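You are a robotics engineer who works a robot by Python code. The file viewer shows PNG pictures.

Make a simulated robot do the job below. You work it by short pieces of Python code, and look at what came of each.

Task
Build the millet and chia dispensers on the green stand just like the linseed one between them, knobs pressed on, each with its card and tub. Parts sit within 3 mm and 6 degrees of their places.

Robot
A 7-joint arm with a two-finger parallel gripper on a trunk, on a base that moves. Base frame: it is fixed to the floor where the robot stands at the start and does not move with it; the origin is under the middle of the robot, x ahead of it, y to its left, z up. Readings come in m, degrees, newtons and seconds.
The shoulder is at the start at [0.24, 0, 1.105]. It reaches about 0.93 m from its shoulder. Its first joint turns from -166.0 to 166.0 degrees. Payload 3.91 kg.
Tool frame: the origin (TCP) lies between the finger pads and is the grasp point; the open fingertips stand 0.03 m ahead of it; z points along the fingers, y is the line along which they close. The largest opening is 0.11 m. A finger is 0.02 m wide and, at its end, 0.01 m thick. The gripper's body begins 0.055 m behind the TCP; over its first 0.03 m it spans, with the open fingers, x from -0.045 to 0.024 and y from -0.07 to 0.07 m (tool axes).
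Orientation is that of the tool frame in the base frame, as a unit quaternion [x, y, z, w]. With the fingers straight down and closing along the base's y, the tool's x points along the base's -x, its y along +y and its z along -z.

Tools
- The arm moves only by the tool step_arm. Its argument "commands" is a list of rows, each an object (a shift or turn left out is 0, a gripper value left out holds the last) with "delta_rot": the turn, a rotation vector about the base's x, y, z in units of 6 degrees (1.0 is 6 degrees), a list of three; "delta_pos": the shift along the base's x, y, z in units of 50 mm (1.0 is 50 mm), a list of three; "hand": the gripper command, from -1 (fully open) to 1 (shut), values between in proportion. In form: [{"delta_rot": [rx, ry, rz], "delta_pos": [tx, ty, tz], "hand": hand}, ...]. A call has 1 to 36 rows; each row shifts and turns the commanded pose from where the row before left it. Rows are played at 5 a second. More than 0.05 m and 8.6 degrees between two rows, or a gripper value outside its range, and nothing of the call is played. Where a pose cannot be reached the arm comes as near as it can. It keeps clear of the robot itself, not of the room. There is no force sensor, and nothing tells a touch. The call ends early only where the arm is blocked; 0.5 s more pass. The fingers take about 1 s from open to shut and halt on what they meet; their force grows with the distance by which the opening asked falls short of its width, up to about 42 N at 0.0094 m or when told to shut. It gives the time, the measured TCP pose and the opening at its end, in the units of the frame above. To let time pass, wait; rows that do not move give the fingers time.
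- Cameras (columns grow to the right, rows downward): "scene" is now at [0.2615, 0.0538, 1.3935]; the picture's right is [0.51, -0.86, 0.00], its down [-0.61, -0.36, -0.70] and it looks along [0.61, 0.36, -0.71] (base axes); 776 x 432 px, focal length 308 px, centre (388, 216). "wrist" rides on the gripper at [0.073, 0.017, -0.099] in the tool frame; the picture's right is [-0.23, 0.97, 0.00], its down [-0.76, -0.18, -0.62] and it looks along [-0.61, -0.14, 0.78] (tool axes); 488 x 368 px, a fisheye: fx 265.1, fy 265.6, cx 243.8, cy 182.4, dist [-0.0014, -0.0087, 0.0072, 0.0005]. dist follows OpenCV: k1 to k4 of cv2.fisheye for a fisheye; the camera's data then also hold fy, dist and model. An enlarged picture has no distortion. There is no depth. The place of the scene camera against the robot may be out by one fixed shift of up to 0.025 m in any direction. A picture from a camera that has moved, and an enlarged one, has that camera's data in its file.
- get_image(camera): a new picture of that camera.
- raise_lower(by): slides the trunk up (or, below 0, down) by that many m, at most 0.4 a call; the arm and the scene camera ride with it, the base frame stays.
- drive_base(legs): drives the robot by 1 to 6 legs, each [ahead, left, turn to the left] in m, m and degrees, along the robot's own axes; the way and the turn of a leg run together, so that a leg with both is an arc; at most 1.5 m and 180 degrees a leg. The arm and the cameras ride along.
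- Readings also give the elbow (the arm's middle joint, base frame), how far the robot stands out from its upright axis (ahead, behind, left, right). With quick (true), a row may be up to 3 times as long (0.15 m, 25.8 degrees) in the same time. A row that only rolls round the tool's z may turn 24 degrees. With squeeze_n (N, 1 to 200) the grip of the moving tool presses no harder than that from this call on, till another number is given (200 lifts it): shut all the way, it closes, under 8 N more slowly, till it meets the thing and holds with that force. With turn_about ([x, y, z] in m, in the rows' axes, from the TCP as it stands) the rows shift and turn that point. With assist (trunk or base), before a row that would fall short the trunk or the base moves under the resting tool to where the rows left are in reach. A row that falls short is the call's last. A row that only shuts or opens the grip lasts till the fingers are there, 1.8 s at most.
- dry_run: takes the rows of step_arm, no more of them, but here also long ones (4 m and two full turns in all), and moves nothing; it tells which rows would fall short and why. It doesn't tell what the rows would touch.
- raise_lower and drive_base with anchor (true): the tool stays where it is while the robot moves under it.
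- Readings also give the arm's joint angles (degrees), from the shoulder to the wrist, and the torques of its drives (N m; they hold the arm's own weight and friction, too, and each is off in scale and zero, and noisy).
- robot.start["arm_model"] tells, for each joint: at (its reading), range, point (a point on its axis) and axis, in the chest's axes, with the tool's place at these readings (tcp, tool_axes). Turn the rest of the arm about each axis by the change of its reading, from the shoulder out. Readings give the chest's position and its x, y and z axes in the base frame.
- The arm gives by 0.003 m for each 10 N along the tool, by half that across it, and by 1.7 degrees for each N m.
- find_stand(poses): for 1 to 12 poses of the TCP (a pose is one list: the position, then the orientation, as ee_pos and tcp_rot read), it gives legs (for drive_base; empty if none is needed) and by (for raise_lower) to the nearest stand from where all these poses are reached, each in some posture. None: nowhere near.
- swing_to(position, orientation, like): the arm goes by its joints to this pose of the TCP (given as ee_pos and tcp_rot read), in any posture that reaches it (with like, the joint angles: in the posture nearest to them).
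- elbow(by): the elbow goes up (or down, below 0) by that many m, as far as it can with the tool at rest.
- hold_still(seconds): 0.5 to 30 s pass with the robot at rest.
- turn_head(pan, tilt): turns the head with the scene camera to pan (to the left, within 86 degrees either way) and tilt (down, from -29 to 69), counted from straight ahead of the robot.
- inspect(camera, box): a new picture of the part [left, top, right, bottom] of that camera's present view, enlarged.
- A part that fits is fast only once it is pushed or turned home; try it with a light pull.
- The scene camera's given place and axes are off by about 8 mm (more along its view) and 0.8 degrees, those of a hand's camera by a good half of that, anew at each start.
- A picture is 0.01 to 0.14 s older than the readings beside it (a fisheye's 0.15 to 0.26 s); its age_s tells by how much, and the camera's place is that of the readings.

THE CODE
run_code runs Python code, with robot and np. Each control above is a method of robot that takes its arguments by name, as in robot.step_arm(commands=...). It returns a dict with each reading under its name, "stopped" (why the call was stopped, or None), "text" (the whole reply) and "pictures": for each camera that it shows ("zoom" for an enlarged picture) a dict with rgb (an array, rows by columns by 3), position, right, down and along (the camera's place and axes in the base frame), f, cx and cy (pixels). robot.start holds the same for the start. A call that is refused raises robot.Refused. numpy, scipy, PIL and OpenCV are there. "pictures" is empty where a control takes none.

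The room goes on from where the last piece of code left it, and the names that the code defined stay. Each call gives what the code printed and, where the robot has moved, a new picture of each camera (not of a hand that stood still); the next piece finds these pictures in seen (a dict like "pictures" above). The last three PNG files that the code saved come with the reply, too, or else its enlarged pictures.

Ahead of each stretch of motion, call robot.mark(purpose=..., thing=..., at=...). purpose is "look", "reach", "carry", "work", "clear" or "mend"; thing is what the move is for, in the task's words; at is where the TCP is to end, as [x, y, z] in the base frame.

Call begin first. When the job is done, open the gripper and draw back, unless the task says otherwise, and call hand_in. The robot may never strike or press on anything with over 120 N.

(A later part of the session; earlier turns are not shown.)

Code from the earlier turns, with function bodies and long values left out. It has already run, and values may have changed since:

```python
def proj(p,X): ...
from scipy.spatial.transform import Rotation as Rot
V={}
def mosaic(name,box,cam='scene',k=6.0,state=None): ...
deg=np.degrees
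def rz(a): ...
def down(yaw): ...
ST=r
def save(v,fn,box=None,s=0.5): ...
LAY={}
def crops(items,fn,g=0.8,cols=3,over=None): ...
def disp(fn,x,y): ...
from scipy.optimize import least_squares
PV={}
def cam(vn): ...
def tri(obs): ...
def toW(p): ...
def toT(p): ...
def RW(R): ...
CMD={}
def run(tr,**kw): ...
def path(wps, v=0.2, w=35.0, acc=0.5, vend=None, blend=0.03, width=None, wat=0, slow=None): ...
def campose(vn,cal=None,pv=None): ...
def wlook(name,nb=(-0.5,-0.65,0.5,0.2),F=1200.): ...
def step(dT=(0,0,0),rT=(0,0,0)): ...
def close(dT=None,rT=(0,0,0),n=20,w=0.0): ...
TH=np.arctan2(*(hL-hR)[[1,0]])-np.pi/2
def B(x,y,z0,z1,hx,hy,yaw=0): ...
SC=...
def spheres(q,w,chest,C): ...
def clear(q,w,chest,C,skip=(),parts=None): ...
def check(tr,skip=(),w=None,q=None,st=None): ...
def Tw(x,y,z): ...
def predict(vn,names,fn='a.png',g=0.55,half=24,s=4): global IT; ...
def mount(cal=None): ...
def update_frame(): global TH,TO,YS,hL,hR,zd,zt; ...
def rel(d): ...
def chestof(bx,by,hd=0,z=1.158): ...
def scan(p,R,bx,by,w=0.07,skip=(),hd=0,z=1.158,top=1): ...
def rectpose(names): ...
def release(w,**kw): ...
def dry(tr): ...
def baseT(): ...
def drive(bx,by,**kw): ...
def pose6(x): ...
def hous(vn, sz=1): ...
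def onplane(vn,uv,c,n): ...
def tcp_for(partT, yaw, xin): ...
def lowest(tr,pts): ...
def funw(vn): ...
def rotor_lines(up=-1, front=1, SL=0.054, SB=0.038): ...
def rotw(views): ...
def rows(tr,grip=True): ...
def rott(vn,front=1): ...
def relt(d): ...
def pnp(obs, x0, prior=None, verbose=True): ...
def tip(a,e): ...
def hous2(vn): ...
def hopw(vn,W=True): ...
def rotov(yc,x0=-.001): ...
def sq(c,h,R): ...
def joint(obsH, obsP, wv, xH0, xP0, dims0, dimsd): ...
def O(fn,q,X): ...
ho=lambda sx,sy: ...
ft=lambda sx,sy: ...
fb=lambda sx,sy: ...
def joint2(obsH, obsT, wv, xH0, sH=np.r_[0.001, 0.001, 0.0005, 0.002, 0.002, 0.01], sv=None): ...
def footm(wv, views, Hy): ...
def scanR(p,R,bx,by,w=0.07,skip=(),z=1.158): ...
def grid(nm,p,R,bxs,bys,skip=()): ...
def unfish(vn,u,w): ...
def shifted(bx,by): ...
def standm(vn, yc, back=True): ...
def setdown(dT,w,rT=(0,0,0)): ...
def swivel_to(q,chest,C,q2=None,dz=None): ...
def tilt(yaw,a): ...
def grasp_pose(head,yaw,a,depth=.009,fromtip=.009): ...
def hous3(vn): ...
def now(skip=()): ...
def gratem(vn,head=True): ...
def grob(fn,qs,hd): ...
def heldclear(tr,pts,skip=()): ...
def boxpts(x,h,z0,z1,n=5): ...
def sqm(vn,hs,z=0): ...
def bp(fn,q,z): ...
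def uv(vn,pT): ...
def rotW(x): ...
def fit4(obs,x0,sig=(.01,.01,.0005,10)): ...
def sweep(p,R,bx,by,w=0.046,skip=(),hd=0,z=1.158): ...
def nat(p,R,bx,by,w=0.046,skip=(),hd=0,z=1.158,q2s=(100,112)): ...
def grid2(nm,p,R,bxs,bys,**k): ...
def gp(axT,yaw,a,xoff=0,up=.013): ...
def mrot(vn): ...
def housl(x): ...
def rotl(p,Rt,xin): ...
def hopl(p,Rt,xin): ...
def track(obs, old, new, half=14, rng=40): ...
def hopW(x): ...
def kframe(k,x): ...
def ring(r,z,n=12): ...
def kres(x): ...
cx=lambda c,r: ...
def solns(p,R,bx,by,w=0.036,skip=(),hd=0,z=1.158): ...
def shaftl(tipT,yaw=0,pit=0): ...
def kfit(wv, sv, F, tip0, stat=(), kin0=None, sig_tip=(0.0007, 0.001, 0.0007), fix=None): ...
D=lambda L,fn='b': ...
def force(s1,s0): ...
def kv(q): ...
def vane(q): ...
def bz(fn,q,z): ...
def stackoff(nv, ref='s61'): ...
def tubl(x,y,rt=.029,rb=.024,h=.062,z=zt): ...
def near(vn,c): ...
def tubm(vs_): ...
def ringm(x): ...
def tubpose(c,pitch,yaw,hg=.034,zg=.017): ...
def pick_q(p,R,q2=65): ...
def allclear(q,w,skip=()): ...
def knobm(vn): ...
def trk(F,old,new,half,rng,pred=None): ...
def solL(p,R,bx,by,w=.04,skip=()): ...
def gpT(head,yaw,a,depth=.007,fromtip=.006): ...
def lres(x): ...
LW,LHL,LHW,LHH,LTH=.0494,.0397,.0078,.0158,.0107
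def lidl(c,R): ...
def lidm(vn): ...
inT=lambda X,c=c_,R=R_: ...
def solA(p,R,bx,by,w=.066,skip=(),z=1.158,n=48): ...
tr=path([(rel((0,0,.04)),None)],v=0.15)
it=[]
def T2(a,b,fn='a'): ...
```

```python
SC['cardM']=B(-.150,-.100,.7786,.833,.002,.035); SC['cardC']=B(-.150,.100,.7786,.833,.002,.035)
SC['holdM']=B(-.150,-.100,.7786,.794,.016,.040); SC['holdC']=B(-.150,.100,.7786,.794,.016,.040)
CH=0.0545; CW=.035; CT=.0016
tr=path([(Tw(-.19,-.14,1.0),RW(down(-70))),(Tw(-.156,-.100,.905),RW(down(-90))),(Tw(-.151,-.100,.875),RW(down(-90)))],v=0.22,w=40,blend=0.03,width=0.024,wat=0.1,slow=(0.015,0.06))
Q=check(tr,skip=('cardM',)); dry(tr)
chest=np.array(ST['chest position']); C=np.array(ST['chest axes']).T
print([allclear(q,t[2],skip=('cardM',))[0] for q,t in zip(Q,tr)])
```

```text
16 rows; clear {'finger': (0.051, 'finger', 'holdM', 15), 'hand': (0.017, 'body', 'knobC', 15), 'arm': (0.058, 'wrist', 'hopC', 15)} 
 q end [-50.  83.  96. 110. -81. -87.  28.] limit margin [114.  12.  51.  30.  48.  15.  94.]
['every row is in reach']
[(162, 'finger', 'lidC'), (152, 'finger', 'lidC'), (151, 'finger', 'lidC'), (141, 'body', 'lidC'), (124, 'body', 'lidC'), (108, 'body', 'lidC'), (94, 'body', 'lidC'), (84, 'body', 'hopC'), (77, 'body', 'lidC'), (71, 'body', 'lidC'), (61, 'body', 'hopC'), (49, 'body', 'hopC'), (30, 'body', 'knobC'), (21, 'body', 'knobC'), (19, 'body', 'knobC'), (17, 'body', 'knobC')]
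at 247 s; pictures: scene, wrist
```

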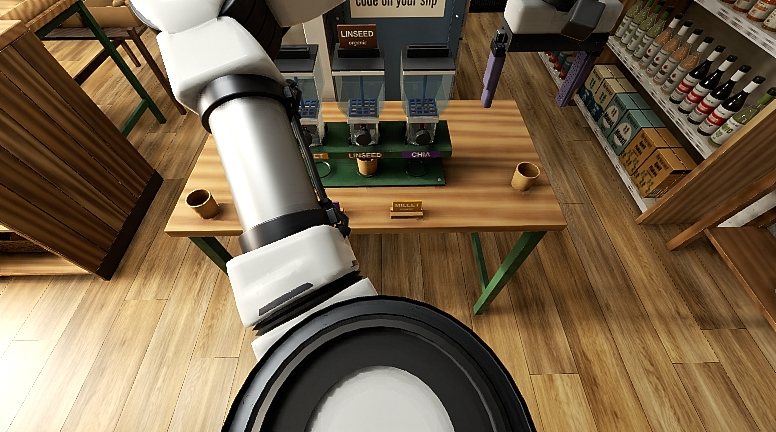

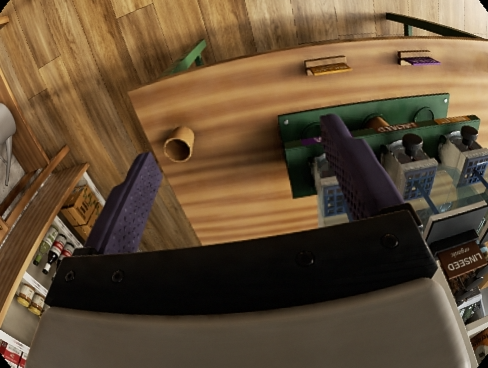

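```python
robot.mark(purpose='reach',thing='millet card',at=list(Tw(-.150,-.100,.841)))
r=run(tr)
p,R=wlook('w88'); mosaic('s88',(345,150,470,225),state=ST)
def cardl(c,R,H=CH):
    # frame: origin at the middle of the top edge, x along the card, y across, z down
    P=np.array([[1,1],[1,-1],[-1,-1],[-1,1],[1,1]]); L=[c+np.c_[P*[CW,CT],[0]*5]@R.T]
    for a,b in P[:4]: L.append(c+np.array([[a*CW,b*CT,0],[a*CW,b*CT,H]])@R.T)
    L.append(c+np.c_[P*[CW,CT],[H]*5]@R.T); return L
ov=cardl(Tw(-.150,-.100,.8326),RW(down(-90)))
u,v=uv('w88',(-.15,-.1,.82)); u2,v2=uv('s88',(-.15,-.1,.83))
crops([('w88',u,v,330,1.3),('s88',u2,v2,165,2.6)],'a.png',0.7,2,over=ov); print(now())
```

```text
t 250.9 stop None T [-0.1531 -0.1002  0.8741] err mm [-2.1 -0.2 -0.9] deg [-0.05  0.25  0.14] w 0.0243 
 q [-49.9, 82.6, 96.0, 110.2, -81.2, -87.1, 27.5] tau [-1.65, 14.85, -8.48, 0.93, -0.05, -0.06, -0.03] elbowT [-0.347  0.204  1.103] chest z 1.1549
w88 tool T [-0.1521 -0.0997  0.8745] vs cmd [-1.1  0.3 -0.5] [-0.16  0.28  0.14]
{'finger': (0.018, 'finger', 'cardM'), 'hand': (0.016, 'body', 'knobC'), 'arm': (0.056, 'wrist', 'hopC')}
at 251 s; pictures: scene, wrist, a.png
```

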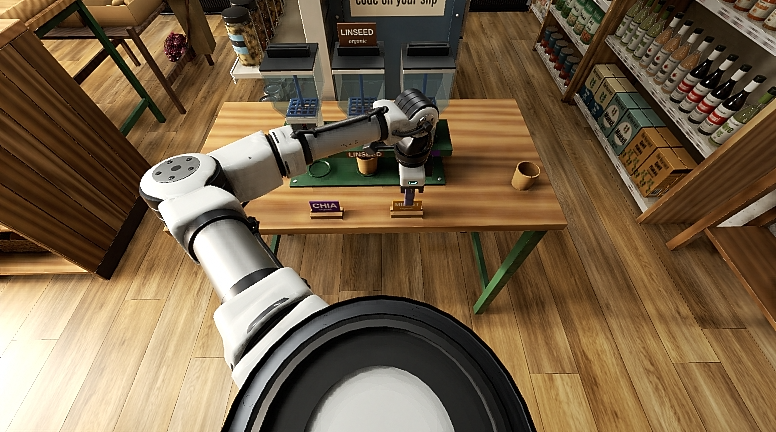

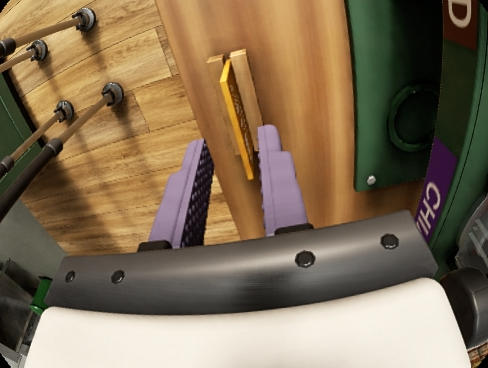

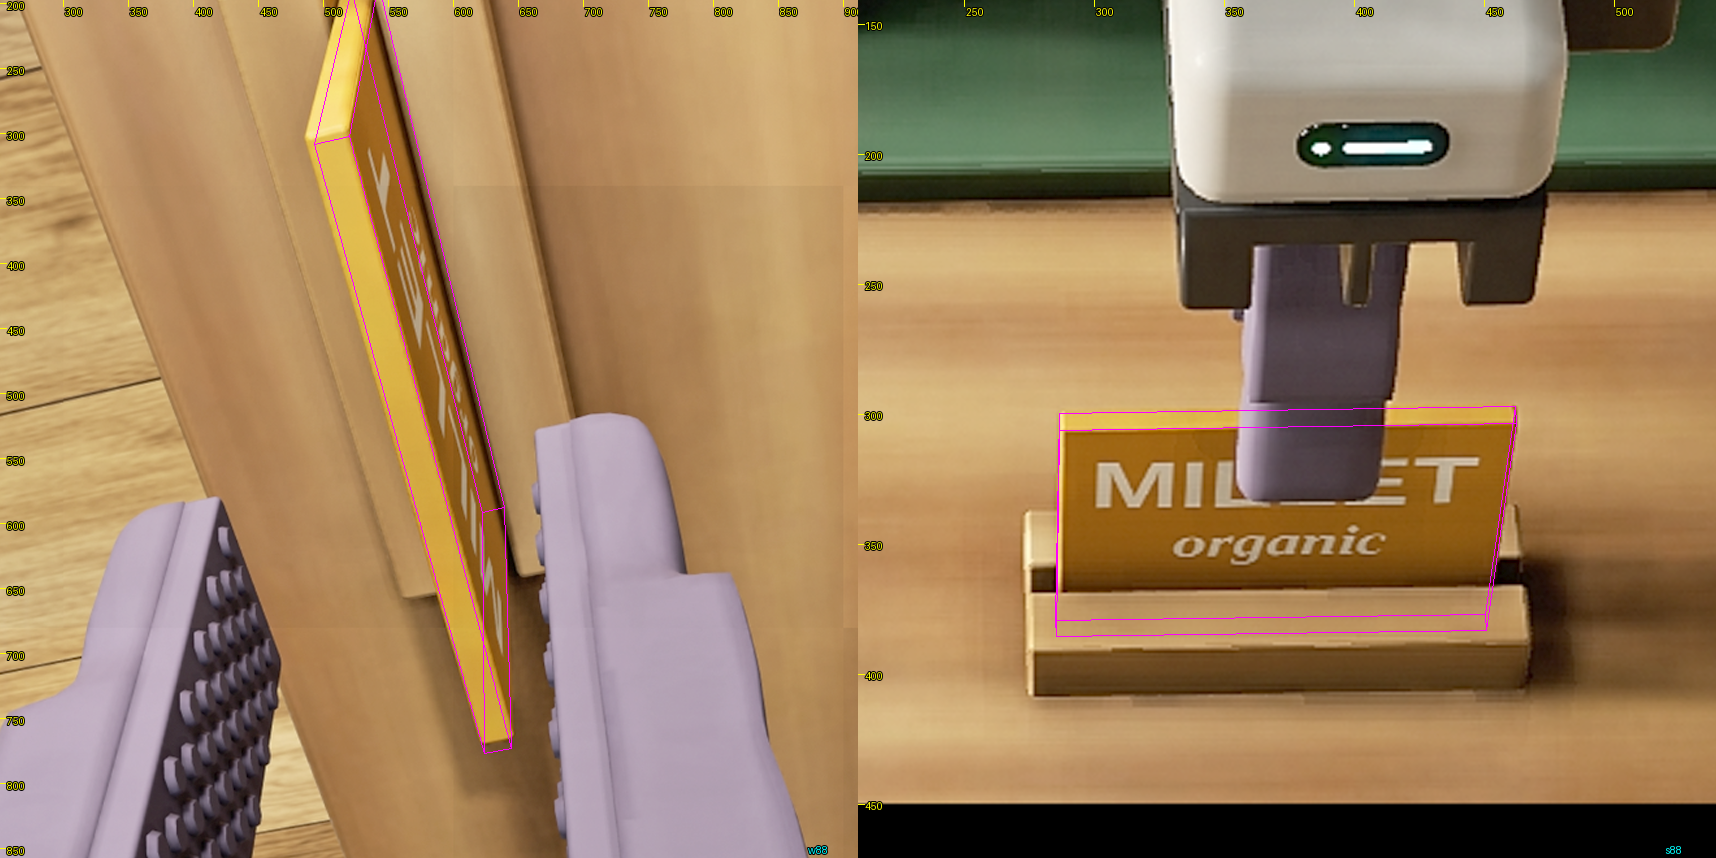

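```python
pts=[((305,137),(1,-1)),((349,129),(1,1)),((481,743),(-1,-1)),((513,736),(-1,1))]
def cardfit(fn,pts,x0,vn=None):
    ob=[(disp(fn,*q),s) for q,s in pts]
    def res(x):
        c=toW(x[:3]); R=RW(down(x[3])); o=[]
        for (vn,w_),s in ob: o.append(proj(cam(vn),c+R@[s[0]*CW,s[1]*x[4],s[2] if len(s)>2 else 0])[0]-w_)
        return np.r_[np.ravel(o),(x[2]-x0[2])/.0005]
    s=least_squares(res,x0,x_scale=[.001,.001,.001,1,.001]); print(s.x.round(4),s.fun.round(1)); return s.x
xc=cardfit('a',pts,[-.15,-.1,.8326,-90,.002])
print('in tool',(R.T@(toW(xc[:3])-p)).round(4))
```

```text
[ -0.1502  -0.0996   0.8312 -89.6499   0.002 ] [ 0.4  0.3 -0.6 -1.5 -0.3  0.6  0.6  1.5 -2.8]
in tool [0.0002 0.0021 0.0433]
at 251 s; pictures: none, as the robot has not moved
```

```python
CT=.002
tr=path([(rel((0.0015,0,-0.012)),None),(rel((0.0015,0,-0.0335)),None)],v=0.08,blend=0.005,slow=(0.008,0.03))
r=run(tr)
p,R=wlook('w89')
ov=cardl(toW(xc[:3]),RW(down(xc[3])))
u,v=uv('w89',(-.15,-.085,.82))
crops([('w89',u,v,330,1.5)],'a.png',0.7,2,over=ov); print(now()); print('in tool',(R.T@(toW(xc[:3])-p)).round(4))
```

```text
t 252.1 stop None T [-0.1499 -0.0999  0.8432] err mm [-0.4  0.1  1.7] deg [-0.14  0.18  0.21] w 0.0243 
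 q [-49.7, 80.1, 99.5, 108.6, -77.8, -84.3, 28.1] tau [-0.54, 13.46, -7.91, 1.13, -0.01, 0.03, -0.04] elbowT [-0.35   0.199  1.091] chest z 1.1591
w89 tool T [-0.1491 -0.0987  0.8437] vs cmd [0.4 1.3 2.2] [-0.18  0.1   0.22]
{'finger': (0.01, 'finger', 'cardM'), 'hand': (0.016, 'body', 'knobC'), 'arm': (0.047, 'flange', 'knobC')}
in tool [-0.0009 -0.0011  0.0125]
at 252 s; pictures: scene, wrist, a.png
```

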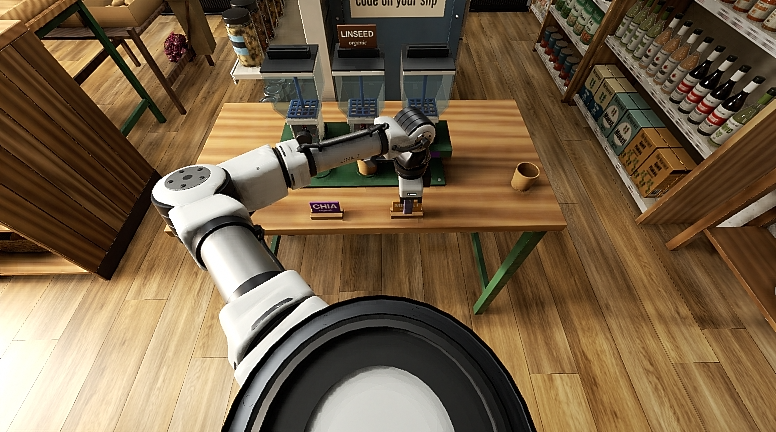

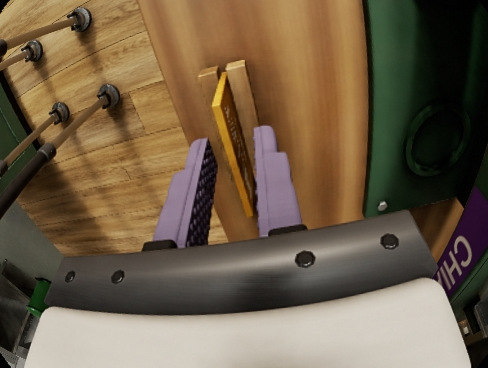

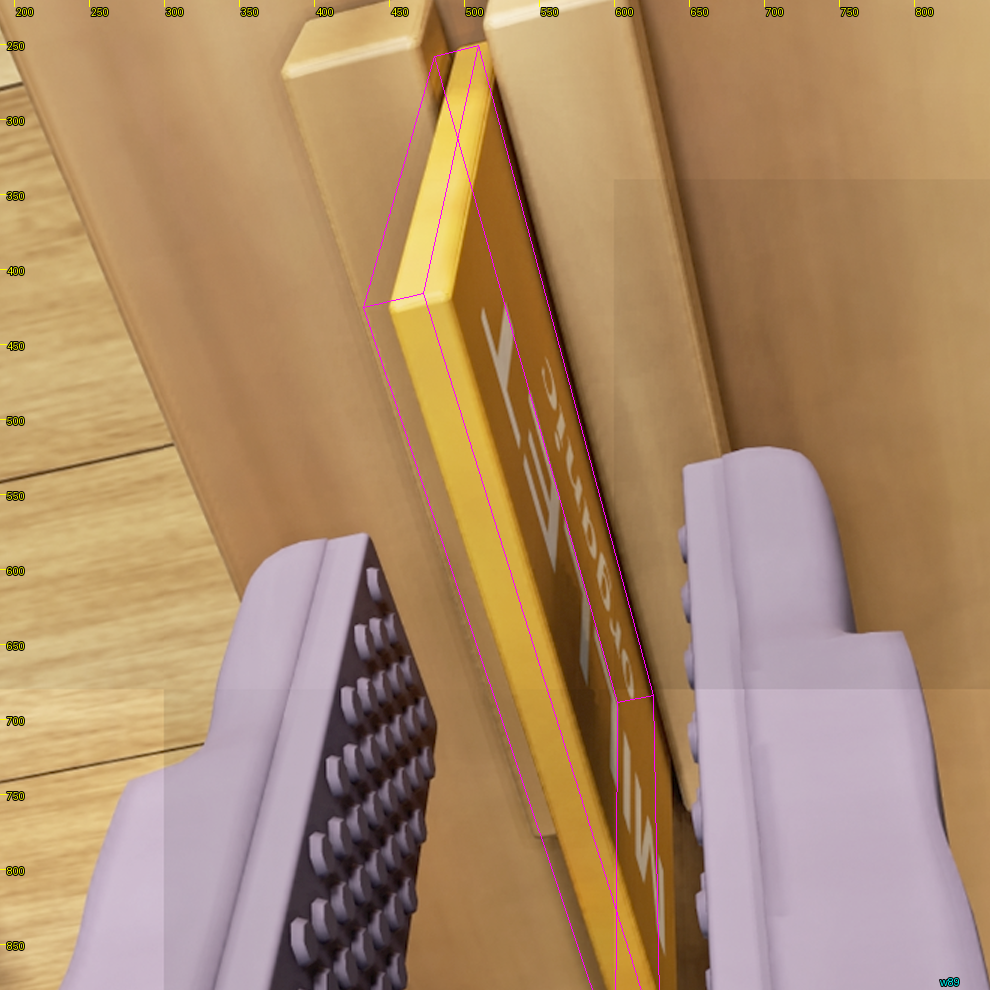

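```python
r=close(n=20)
p,R=wlook('w90'); mosaic('s90',(345,150,470,225),state=ST)
u,v=uv('w90',(-.15,-.085,.82)); u2,v2=uv('s90',(-.15,-.1,.82))
crops([('w90',u,v,330,1.3),('s90',u2,v2,120,3.575)],'a.png',0.7,2)
```

```text
t 253.6 stop None T [-0.1499 -0.1003  0.8417] err mm [-0.4 -0.3  0.2] deg [-0.14  0.18 -0.11] w 0.0028 
 q [-49.8, 80.0, 99.6, 108.6, -77.5, -84.2, 28.4] tau [-1.39, 13.95, -7.17, 2.27, -0.62, -0.25, -0.02] elbowT [-0.353  0.199  1.092] chest z 1.1589
w90 tool T [-0.1494 -0.1     0.8416] vs cmd [ 0.1 -0.   0.1] [-0.12  0.05 -0.16]
at 254 s; pictures: scene, wrist, a.png
```

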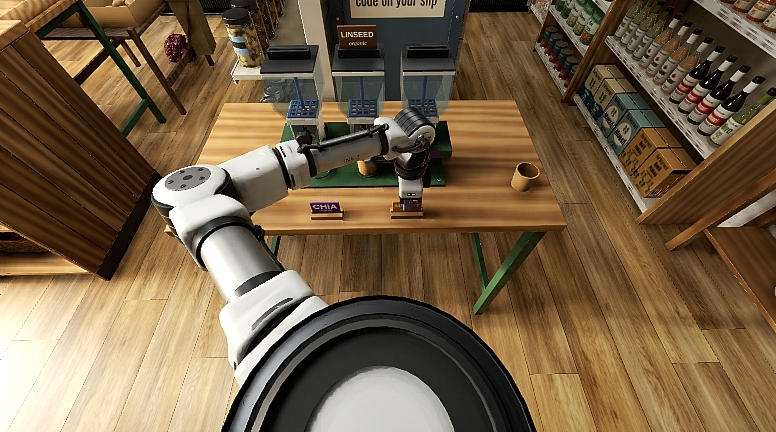

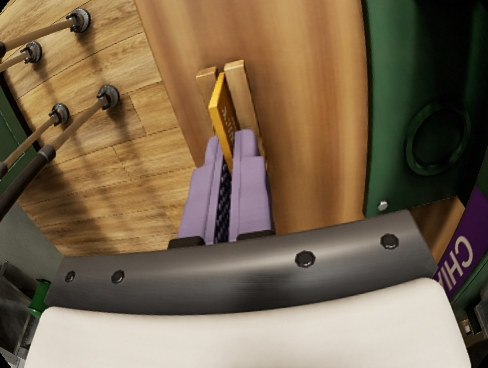

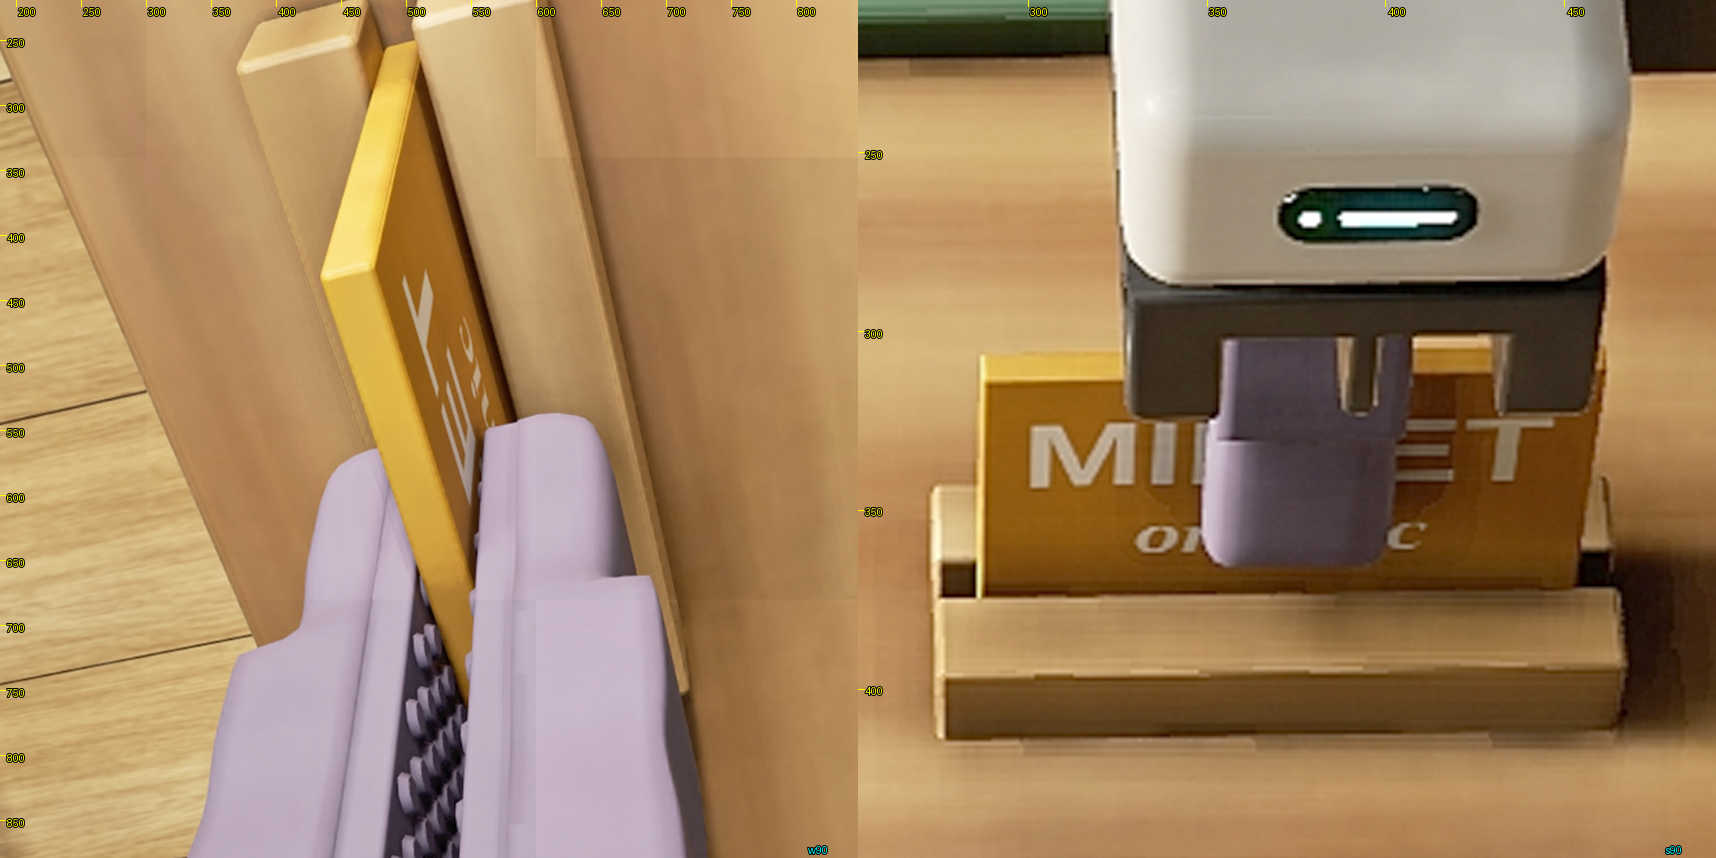

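```python
xin=np.r_[0,0,.0090,0,0,0]; CH=.054
p0=toT(CMD['p'])
def cardpath(y,p0,ymid):
    return path([(Tw(p0[0],p0[1],p0[2]+.035),None),(Tw(-.165,p0[1]+.15*(y-p0[1]),.95),None),(Tw(-.135,ymid,1.17),None),(Tw(-.06,y,1.212),None),(Tw(-.002,y,1.212),None),(Tw(0,y,1.191),None)],v=0.22,blend=0.022,slow=(0.012,0.04))
tr=cardpath(.135,p0,.09)
Q=check(tr,skip=('cardM',),w=.004); dry(tr)
heldclear(tr,boxpts(xin,(CW,CT),0,CH),skip=('cardM',))
print([toT(t[0]).round(4).tolist() for t in tr[:4]])
```

```text
17 rows; clear {'finger': (0.029, 'finger', 'holdM', 0), 'hand': (0.016, 'body', 'knobC', 0), 'arm': (0.049, 'flange', 'knobC', 0)} 
 q end [ -45.  107.   77.   52.  -96. -110.   79.] limit margin [99. 16. 48. 32. 59.  3. 93.]
['every row is in reach']
held -3holdM 25holdM 63holdM 93linK 89linK 84linK 85linK 92lin 87lin 79lin 55lidM 41lidM 39lidMh 26lidMh 20lidMh 13lidMh 7lidMh
[[-0.1495, -0.1, 0.8531], [-0.1514, -0.0956, 0.8826], [-0.1589, -0.0787, 0.921], [-0.1632, -0.0585, 0.9582]]
at 254 s; pictures: scene, wrist
```

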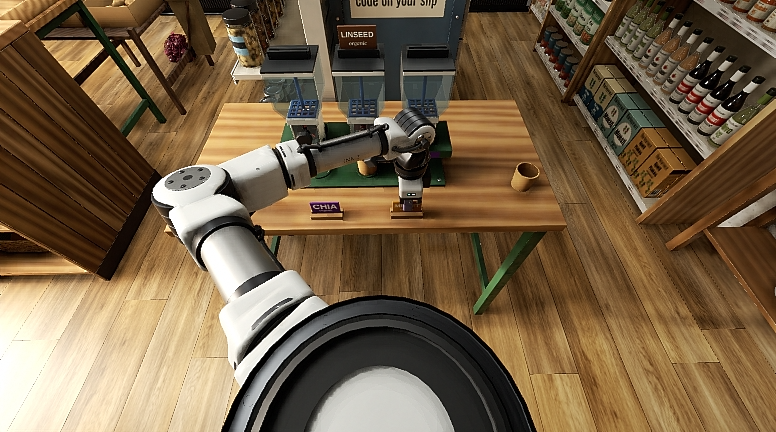

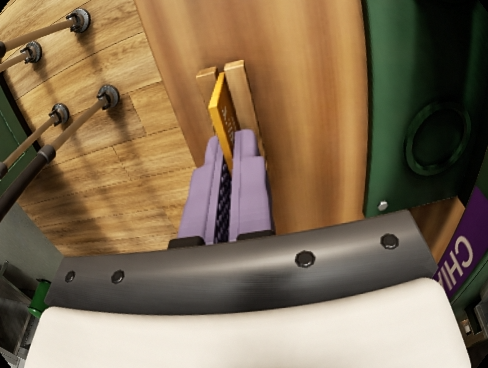

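```python
def cardpath(y,p0,ymid):
    return path([(Tw(p0[0],p0[1],p0[2]+.055),None),(Tw(-.162,p0[1]+.2*(y-p0[1]),.97),None),(Tw(-.13,ymid,1.17),None),(Tw(-.06,y,1.208),None),(Tw(-.002,y,1.208),None),(Tw(0,y,1.191),None)],v=0.22,acc=0.4,blend=0.02,slow=(0.012,0.04))
tr=cardpath(.135,p0,.09); assert dry(tr)
heldclear(tr,boxpts(xin,(CW,CT),0,CH),skip=('cardM',))
robot.mark(purpose='carry',thing='millet card',at=list(Tw(0,.135,1.168)))
r=run(tr); SC.pop('cardM')
p,R=wlook('w91'); mosaic('s91',(235,0,345,80),state=ST)
u,v=uv('w91',(0,.15,1.13)); u2,v2=uv('s91',(0,.135,1.14))
crops([('w91',u,v,330,1.3),('s91',u2,v2,180,429/180)],'a.png',0.55,2)
```

```text
['every row is in reach']
held -5holdM 19holdM 56holdM 89linK 89linK 83linK 82linK 90lin 85lin 78lin 56lidM 39lidM 39lidMh 24lidMh 18lidMh 13lidMh 7lidMh
t 257.5 stop None T [-0.0022  0.1347  1.1909] err mm [-2.2 -0.3 -0.1] deg [-0.23  0.11 -0.11] w 0.0031 
 q [-45.6, 108.9, 81.5, 52.7, -100.6, -107.9, 78.6] tau [-1.56, 20.0, -6.18, -1.21, 0.08, 0.18, -0.03] elbowT [-0.343  0.168  1.279] chest z 1.1575
w91 tool T [-0.0024  0.1349  1.1905] vs cmd [-2.4 -0.1 -0.5] [-0.15  0.01 -0.1 ]
at 257 s; pictures: scene, wrist, a.png
```

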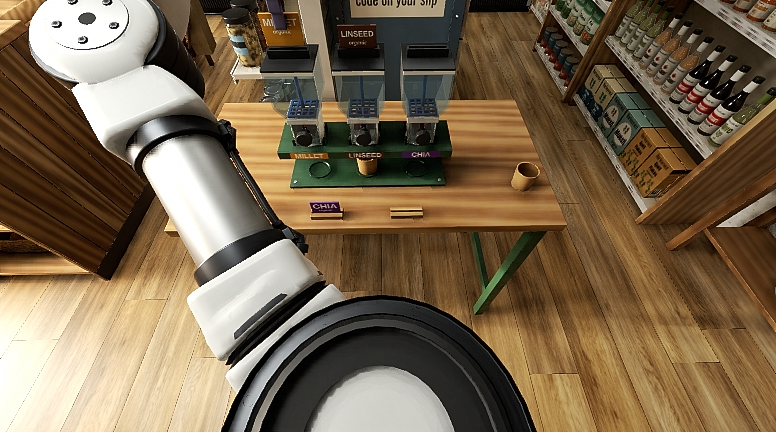

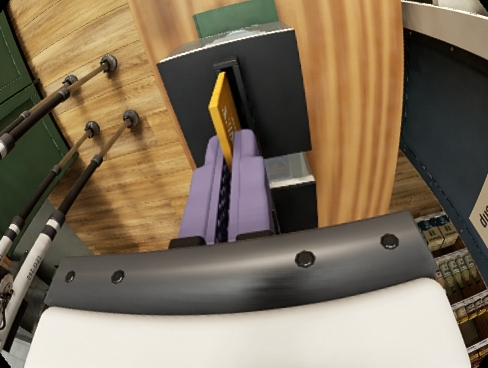

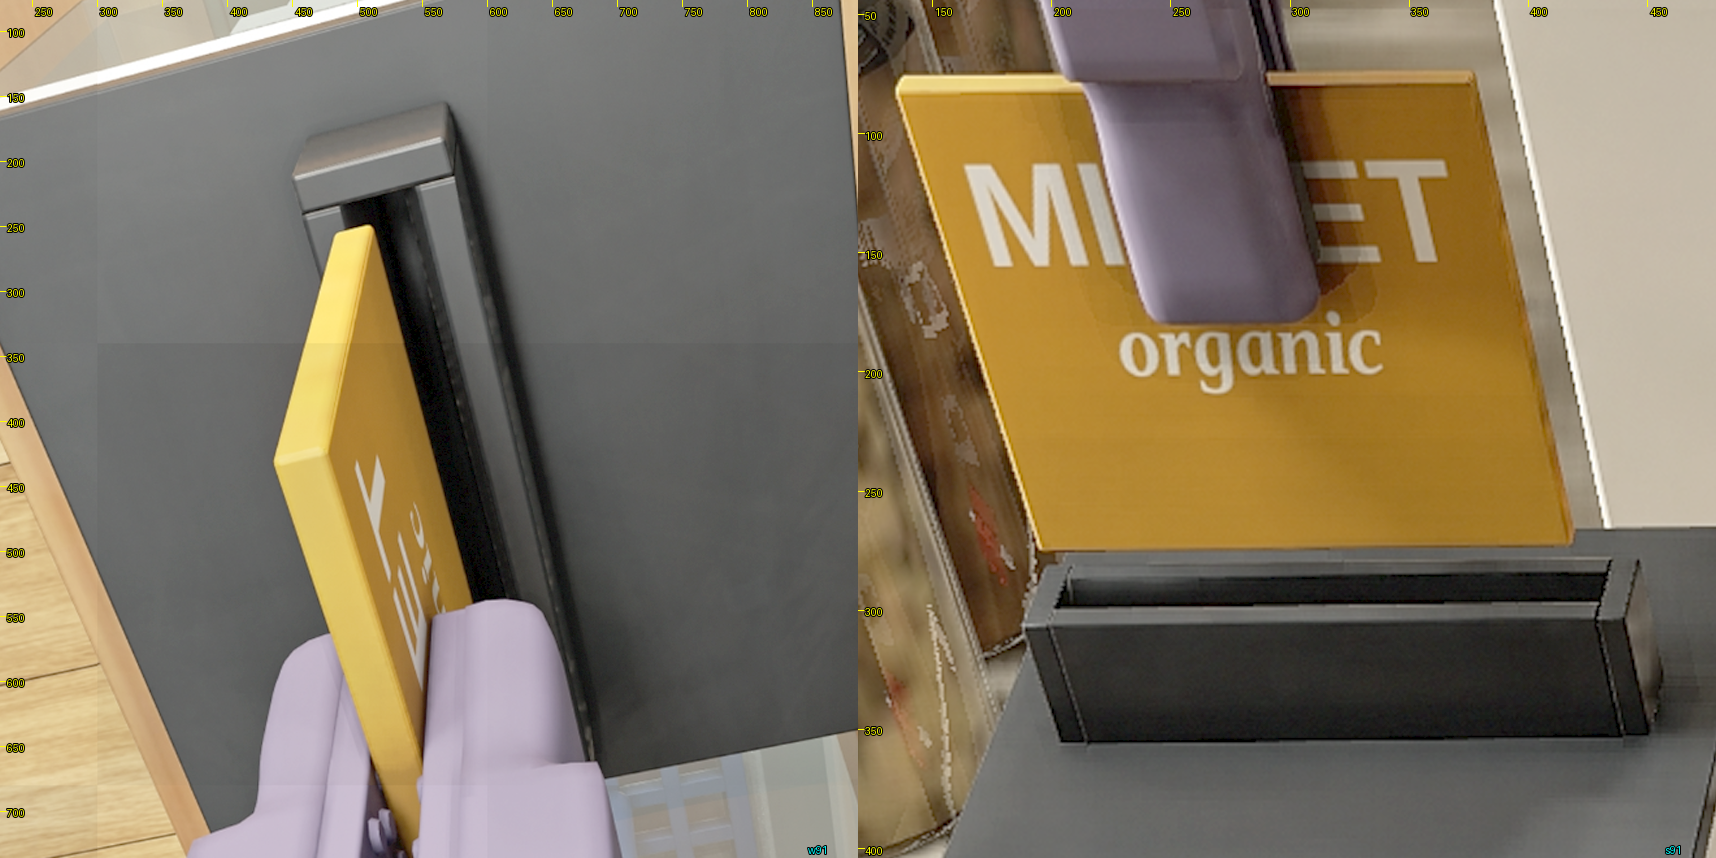

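```python
it=[]
for P in[(0,.135+.037,1.122),(0,.135-.037,1.122)]:
    u,v=uv('s91',P); it.append(('s91',u,v,40,7.5))
u,v=uv('w91',(0,.135+.036,1.122)); it.append(('w91',u,v,85,300/85))
for P in[(-.002,.135+.035,1.181),(-.002,.135-.035,1.181)]:
    u,v=uv('s91',P); it.append(('s91',u,v,40,7.5))
u,v=uv('w91',(-.002,.135+.035,1.181)); it.append(('w91',u,v,85,300/85))
crops(it,'c.png',0.5,3)
```

```text
at 257 s; pictures: c.png
```

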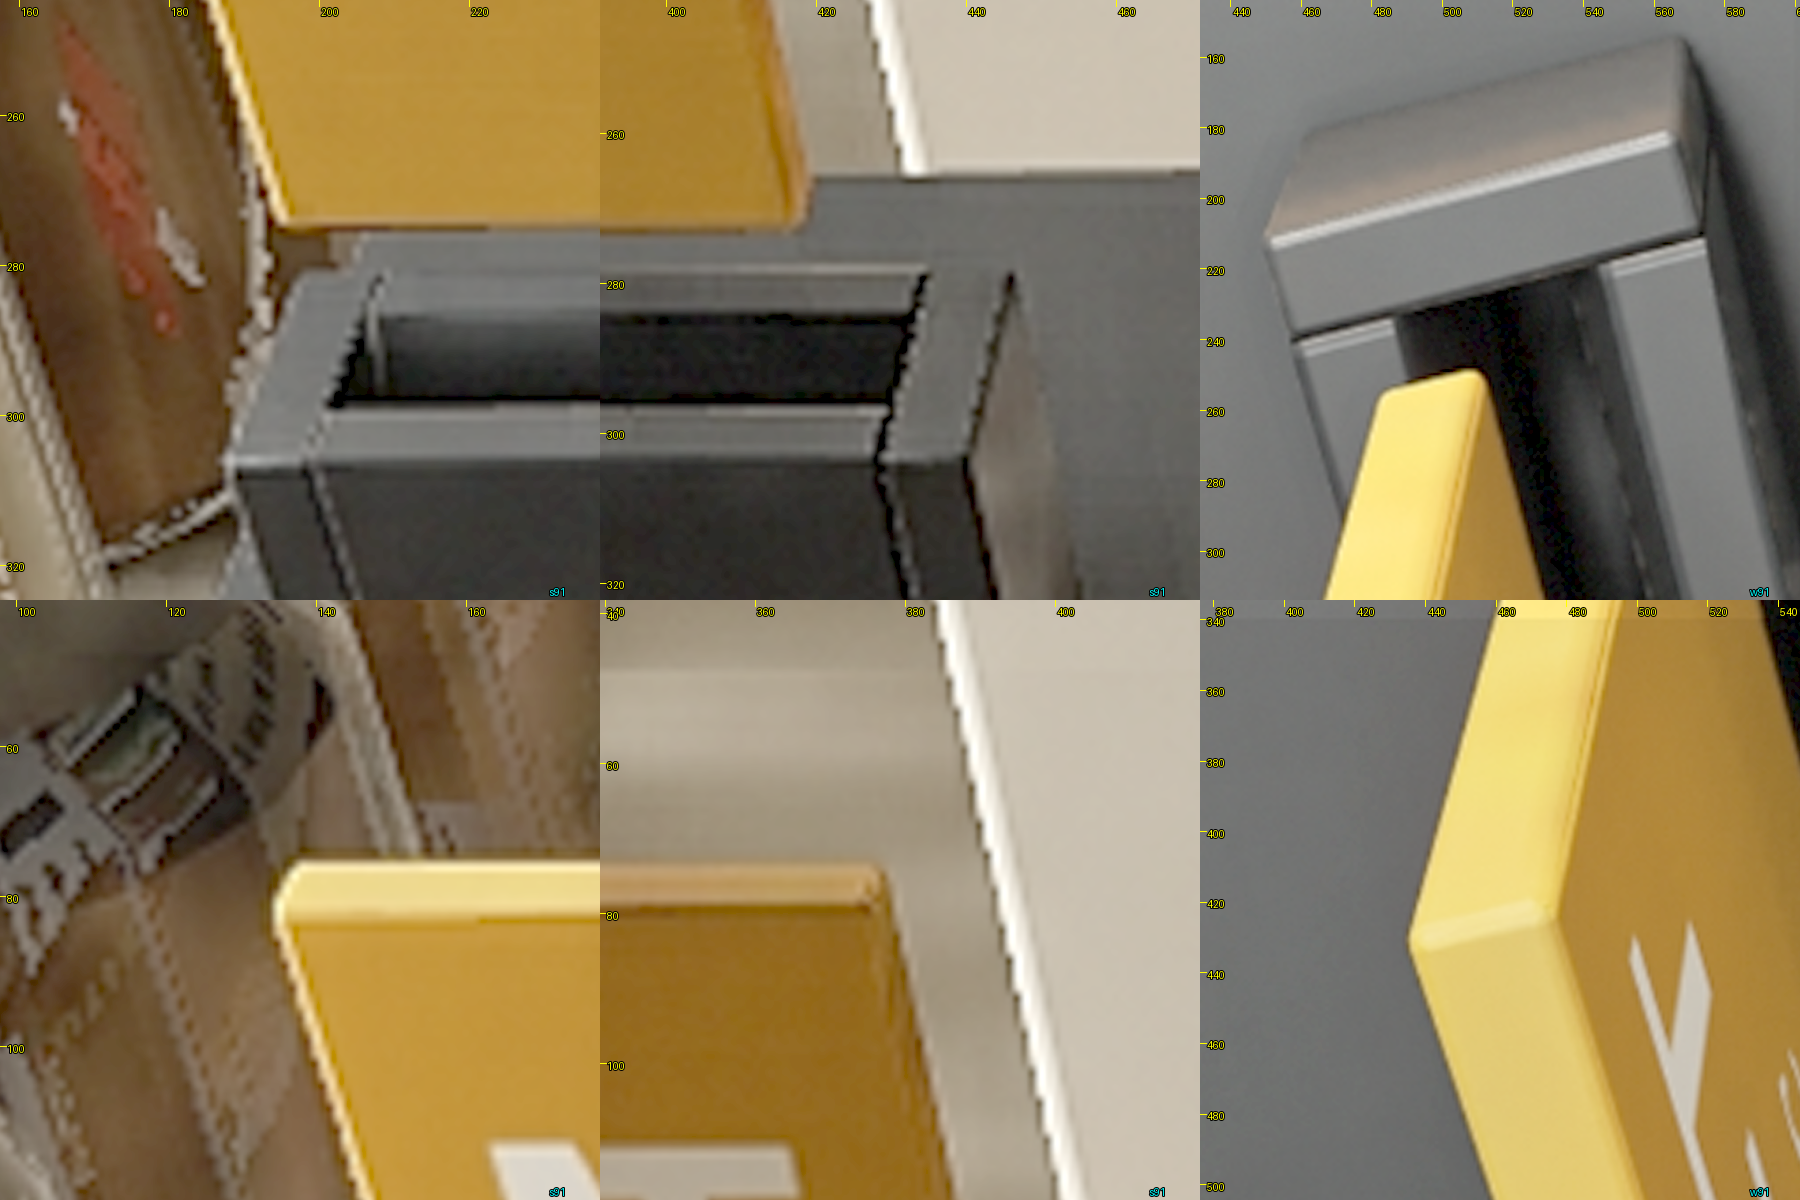

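```python
def cardslot(oH,oC,wv,y0,zc):
    # params: holder xyz,yaw | card xyz, rotvec | SL, CH | wrist cam shift
    def frs(x):
        return (toW(x[:3]),RW(down(-90+deg(x[3])))),(toW(x[4:7]),Rot.from_rotvec(rz(TH)@x[7:10]).as_matrix()@RW(down(-90)))
    x0=np.r_[0,y0,1.1206,0, 0,y0,zc,0,0,0, .036,.054,np.zeros(6)]
    sg=np.r_[.003,.003,.002,.01, .01,.01,.01,.01,.01,.01, .001,.001,[.002]*3,[.002]*3]
    def res(x):
        pv=dict(PV); pv[wv]=x[12:18]; o=[]
        for obs,(c,R),k in zip((oH,oC),frs(x),(0,1)):
            for vn,q,X in obs:
                X=np.array(X,float)
                if k==0: X=np.array([np.sign(X[0])*(LHL if abs(X[0])==2 else x[10]),X[1]*LHW,X[2]*LHH])
                else: X=X*[CW,CT,-x[11]]
                p,Rc=campose(vn,None,pv); Y=(c+R@X-p)@Rc; v=V[vn]; o.append((Y[:2]/Y[2]*v['f']+[v['cx'],v['cy']]-q)*(1 if v['cam']=='scene' else .7))
        return np.r_[np.ravel(o),(x-x0)/sg*.6]
    s=least_squares(res,x0,x_scale=.001); x=s.x
    print('slot',x[:3].round(4),deg(x[3]).round(2),'card',x[4:7].round(4),deg(x[7:10]).round(2),'SL,CH',x[10:12].round(4),'pv',(x[12:15]@rz(TH)*1e3).round(1),'\n res',s.fun[:2*(len(oH)+len(oC))].round(1),'\n card-slot mm',((x[4:7]-x[:3])*1e3).round(2)); return x
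oH=[O('c',(226,464),[2,-1,0]),O('c',(968,459),[-2,-1,0]),O('c',(305,270),[2,1,0]),O('c',(1013,266),[-2,1,0]),O('c',(310,463),[1,-1,0]),O('c',(880,461),[-1,-1,0]),
    O('c',(1265,243),[2,-1,0]),O('c',(1675,133),[2,1,0]),O('c',(1292,338),[1,-1,0]),O('c',(1702,232),[1,1,0]),O('c',(1312,127),[2,-1,1]),O('c',(1680,32),[2,1,1]),O('a',(1062,743),[2,-1,1]),O('a',(1650,735),[-2,-1,1])]
oC=[O('c',(280,231),[1,-1,0]),O('c',(795,233),[-1,-1,0]),O('c',(273,918),[1,-1,1]),O('c',(298,860),[1,1,1]),O('c',(870,908),[-1,-1,1]),O('c',(885,863),[-1,1,1]),
    O('c',(1380,393),[1,-1,0]),O('c',(1482,366),[1,1,0]),O('c',(1407,943),[1,-1,1]),O('c',(1557,908),[1,1,1])]
x=cardslot(oH,oC,'w91',.135,1.1275)
```

```text
slot [0.0005 0.1348 1.119 ] 0.35 card [-0.0022  0.1354  1.1269] [-0.16  0.14 -0.52] SL,CH [0.0363 0.0546] pv [ 0.2  0.4 -2.8] 
 res [ 0.3 -0.1 -0.5 -0.4 -0.3  1.  -0.5  0.6  0.1 -0.1  0.3 -0.5 -0.  -0.3  0.5 -0.1  0.4  0.  -0.2  0.  -1.4  1.5  1.4  0.  -0.6  0.3 -0.9  0.2  0.4 -0.3  1.  -0.1 -0.1 -1.3 -0.2  0.4  0.4  0.2  0.6
  0.2 -0.7 -0.1  0.5  0.  -0.2 -0.5 -0.2 -0.1] 
 card-slot mm [-2.68  0.62  7.9 ]
at 257 s; pictures: none, as the robot has not moved
```

```python
tr=[step((0.0017,-0.0005,-0.002),(0,0,.7)),step((0.0017,-0.0005,-0.004),(0,0,.7))]
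r=run(tr)
p,R=wlook('w92'); mosaic('s92',(235,0,345,80),state=ST)
it=[(n.replace('91','92'),*a) for n,*a in LAY['c'][0]]
crops(it,'d.png',0.5,3)
oH2=track(oH,['w91','s91'],['w92','s92'],half=10,rng=30); oC2=track(oC,['w91','s91'],['w92','s92'],half=10,rng=30)
x=cardslot(oH2,oC2,'w92',.135,1.1235)
```

```text
t 258.1 stop None T [0.0003 0.1333 1.1875] err mm [-1.4 -1.2  0.5] deg [-0.07  0.09 -0.24] w 0.0031 
 q [-45.2, 108.5, 81.6, 52.3, -100.2, -107.6, 78.1] tau [-1.72, 20.13, -5.74, -0.95, -0.07, 0.1, -0.03] elbowT [-0.342  0.167  1.28 ] chest z 1.1575
w92 tool T [-0.0004  0.1339  1.1869] vs cmd [-2.1 -0.6 -0.1] [-0.14 -0.07 -0.28]
s91 [-0.4 -0.4] 0.94; s91 [-0.  -0.1] 0.96; s91 [-0.1 -0.3] 0.51; s91 [-1.2  2.7] 0.71; s91 [-0.1 -0.3] 0.97; s91 [-0.3 -0. ] 0.94; w91 [-20.4  -2.7] 0.97; w91 [-18.7  -2. ] 1.0; w91 [-20.5  -2. ] 0.98; w91 [-18.2  -1.6] 0.98; w91 [-18.9  -2.8] 0.98; w91 [-17.3  -1.8] 0.99; s91 [-0.2 -0.1] 0.99; s91 [ 0.2 -0.9] 0.96; 
s91 [-27.1  -8. ] 0.65; s91 [3.7 0.1] 0.75; s91 [10.2 10.8] 0.96; s91 [10.1 10.9] 0.97; s91 [ 7.8 10.5] 0.85; s91 [-30.  10.] 0.62; w91 [-0.  -0.1] 0.99; w91 [0.2 0. ] 1.0; w91 [ 0. -0.] 1.0; w91 [0.1 0.2] 1.0; 
slot [0.0004 0.1349 1.1189] 0.47 card [-0.0005  0.1338  1.1229] [-0.3   0.03 -0.61] SL,CH [0.0363 0.0551] pv [ 0.2  0.2 -2.4] 
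 res [ 0.4  0.4 -0.7 -0.5 -0.2  0.3  0.4 -0.6 -0.2 -0.1  0.7 -0.2  0.4  0.2 -0.2  0.1 -1.6  1.5  1.5 -0.4 -0.7  0.5 -1.3  0.9  0.3 -1.3  0.3  0.3  1.3  0.1 -0.5 -0.1  0.6  0.3 -0.2 -0.7 -0.3 -0.2] 
 card-slot mm [-0.95 -1.11  3.98]
at 258 s; pictures: scene, wrist, d.png
```

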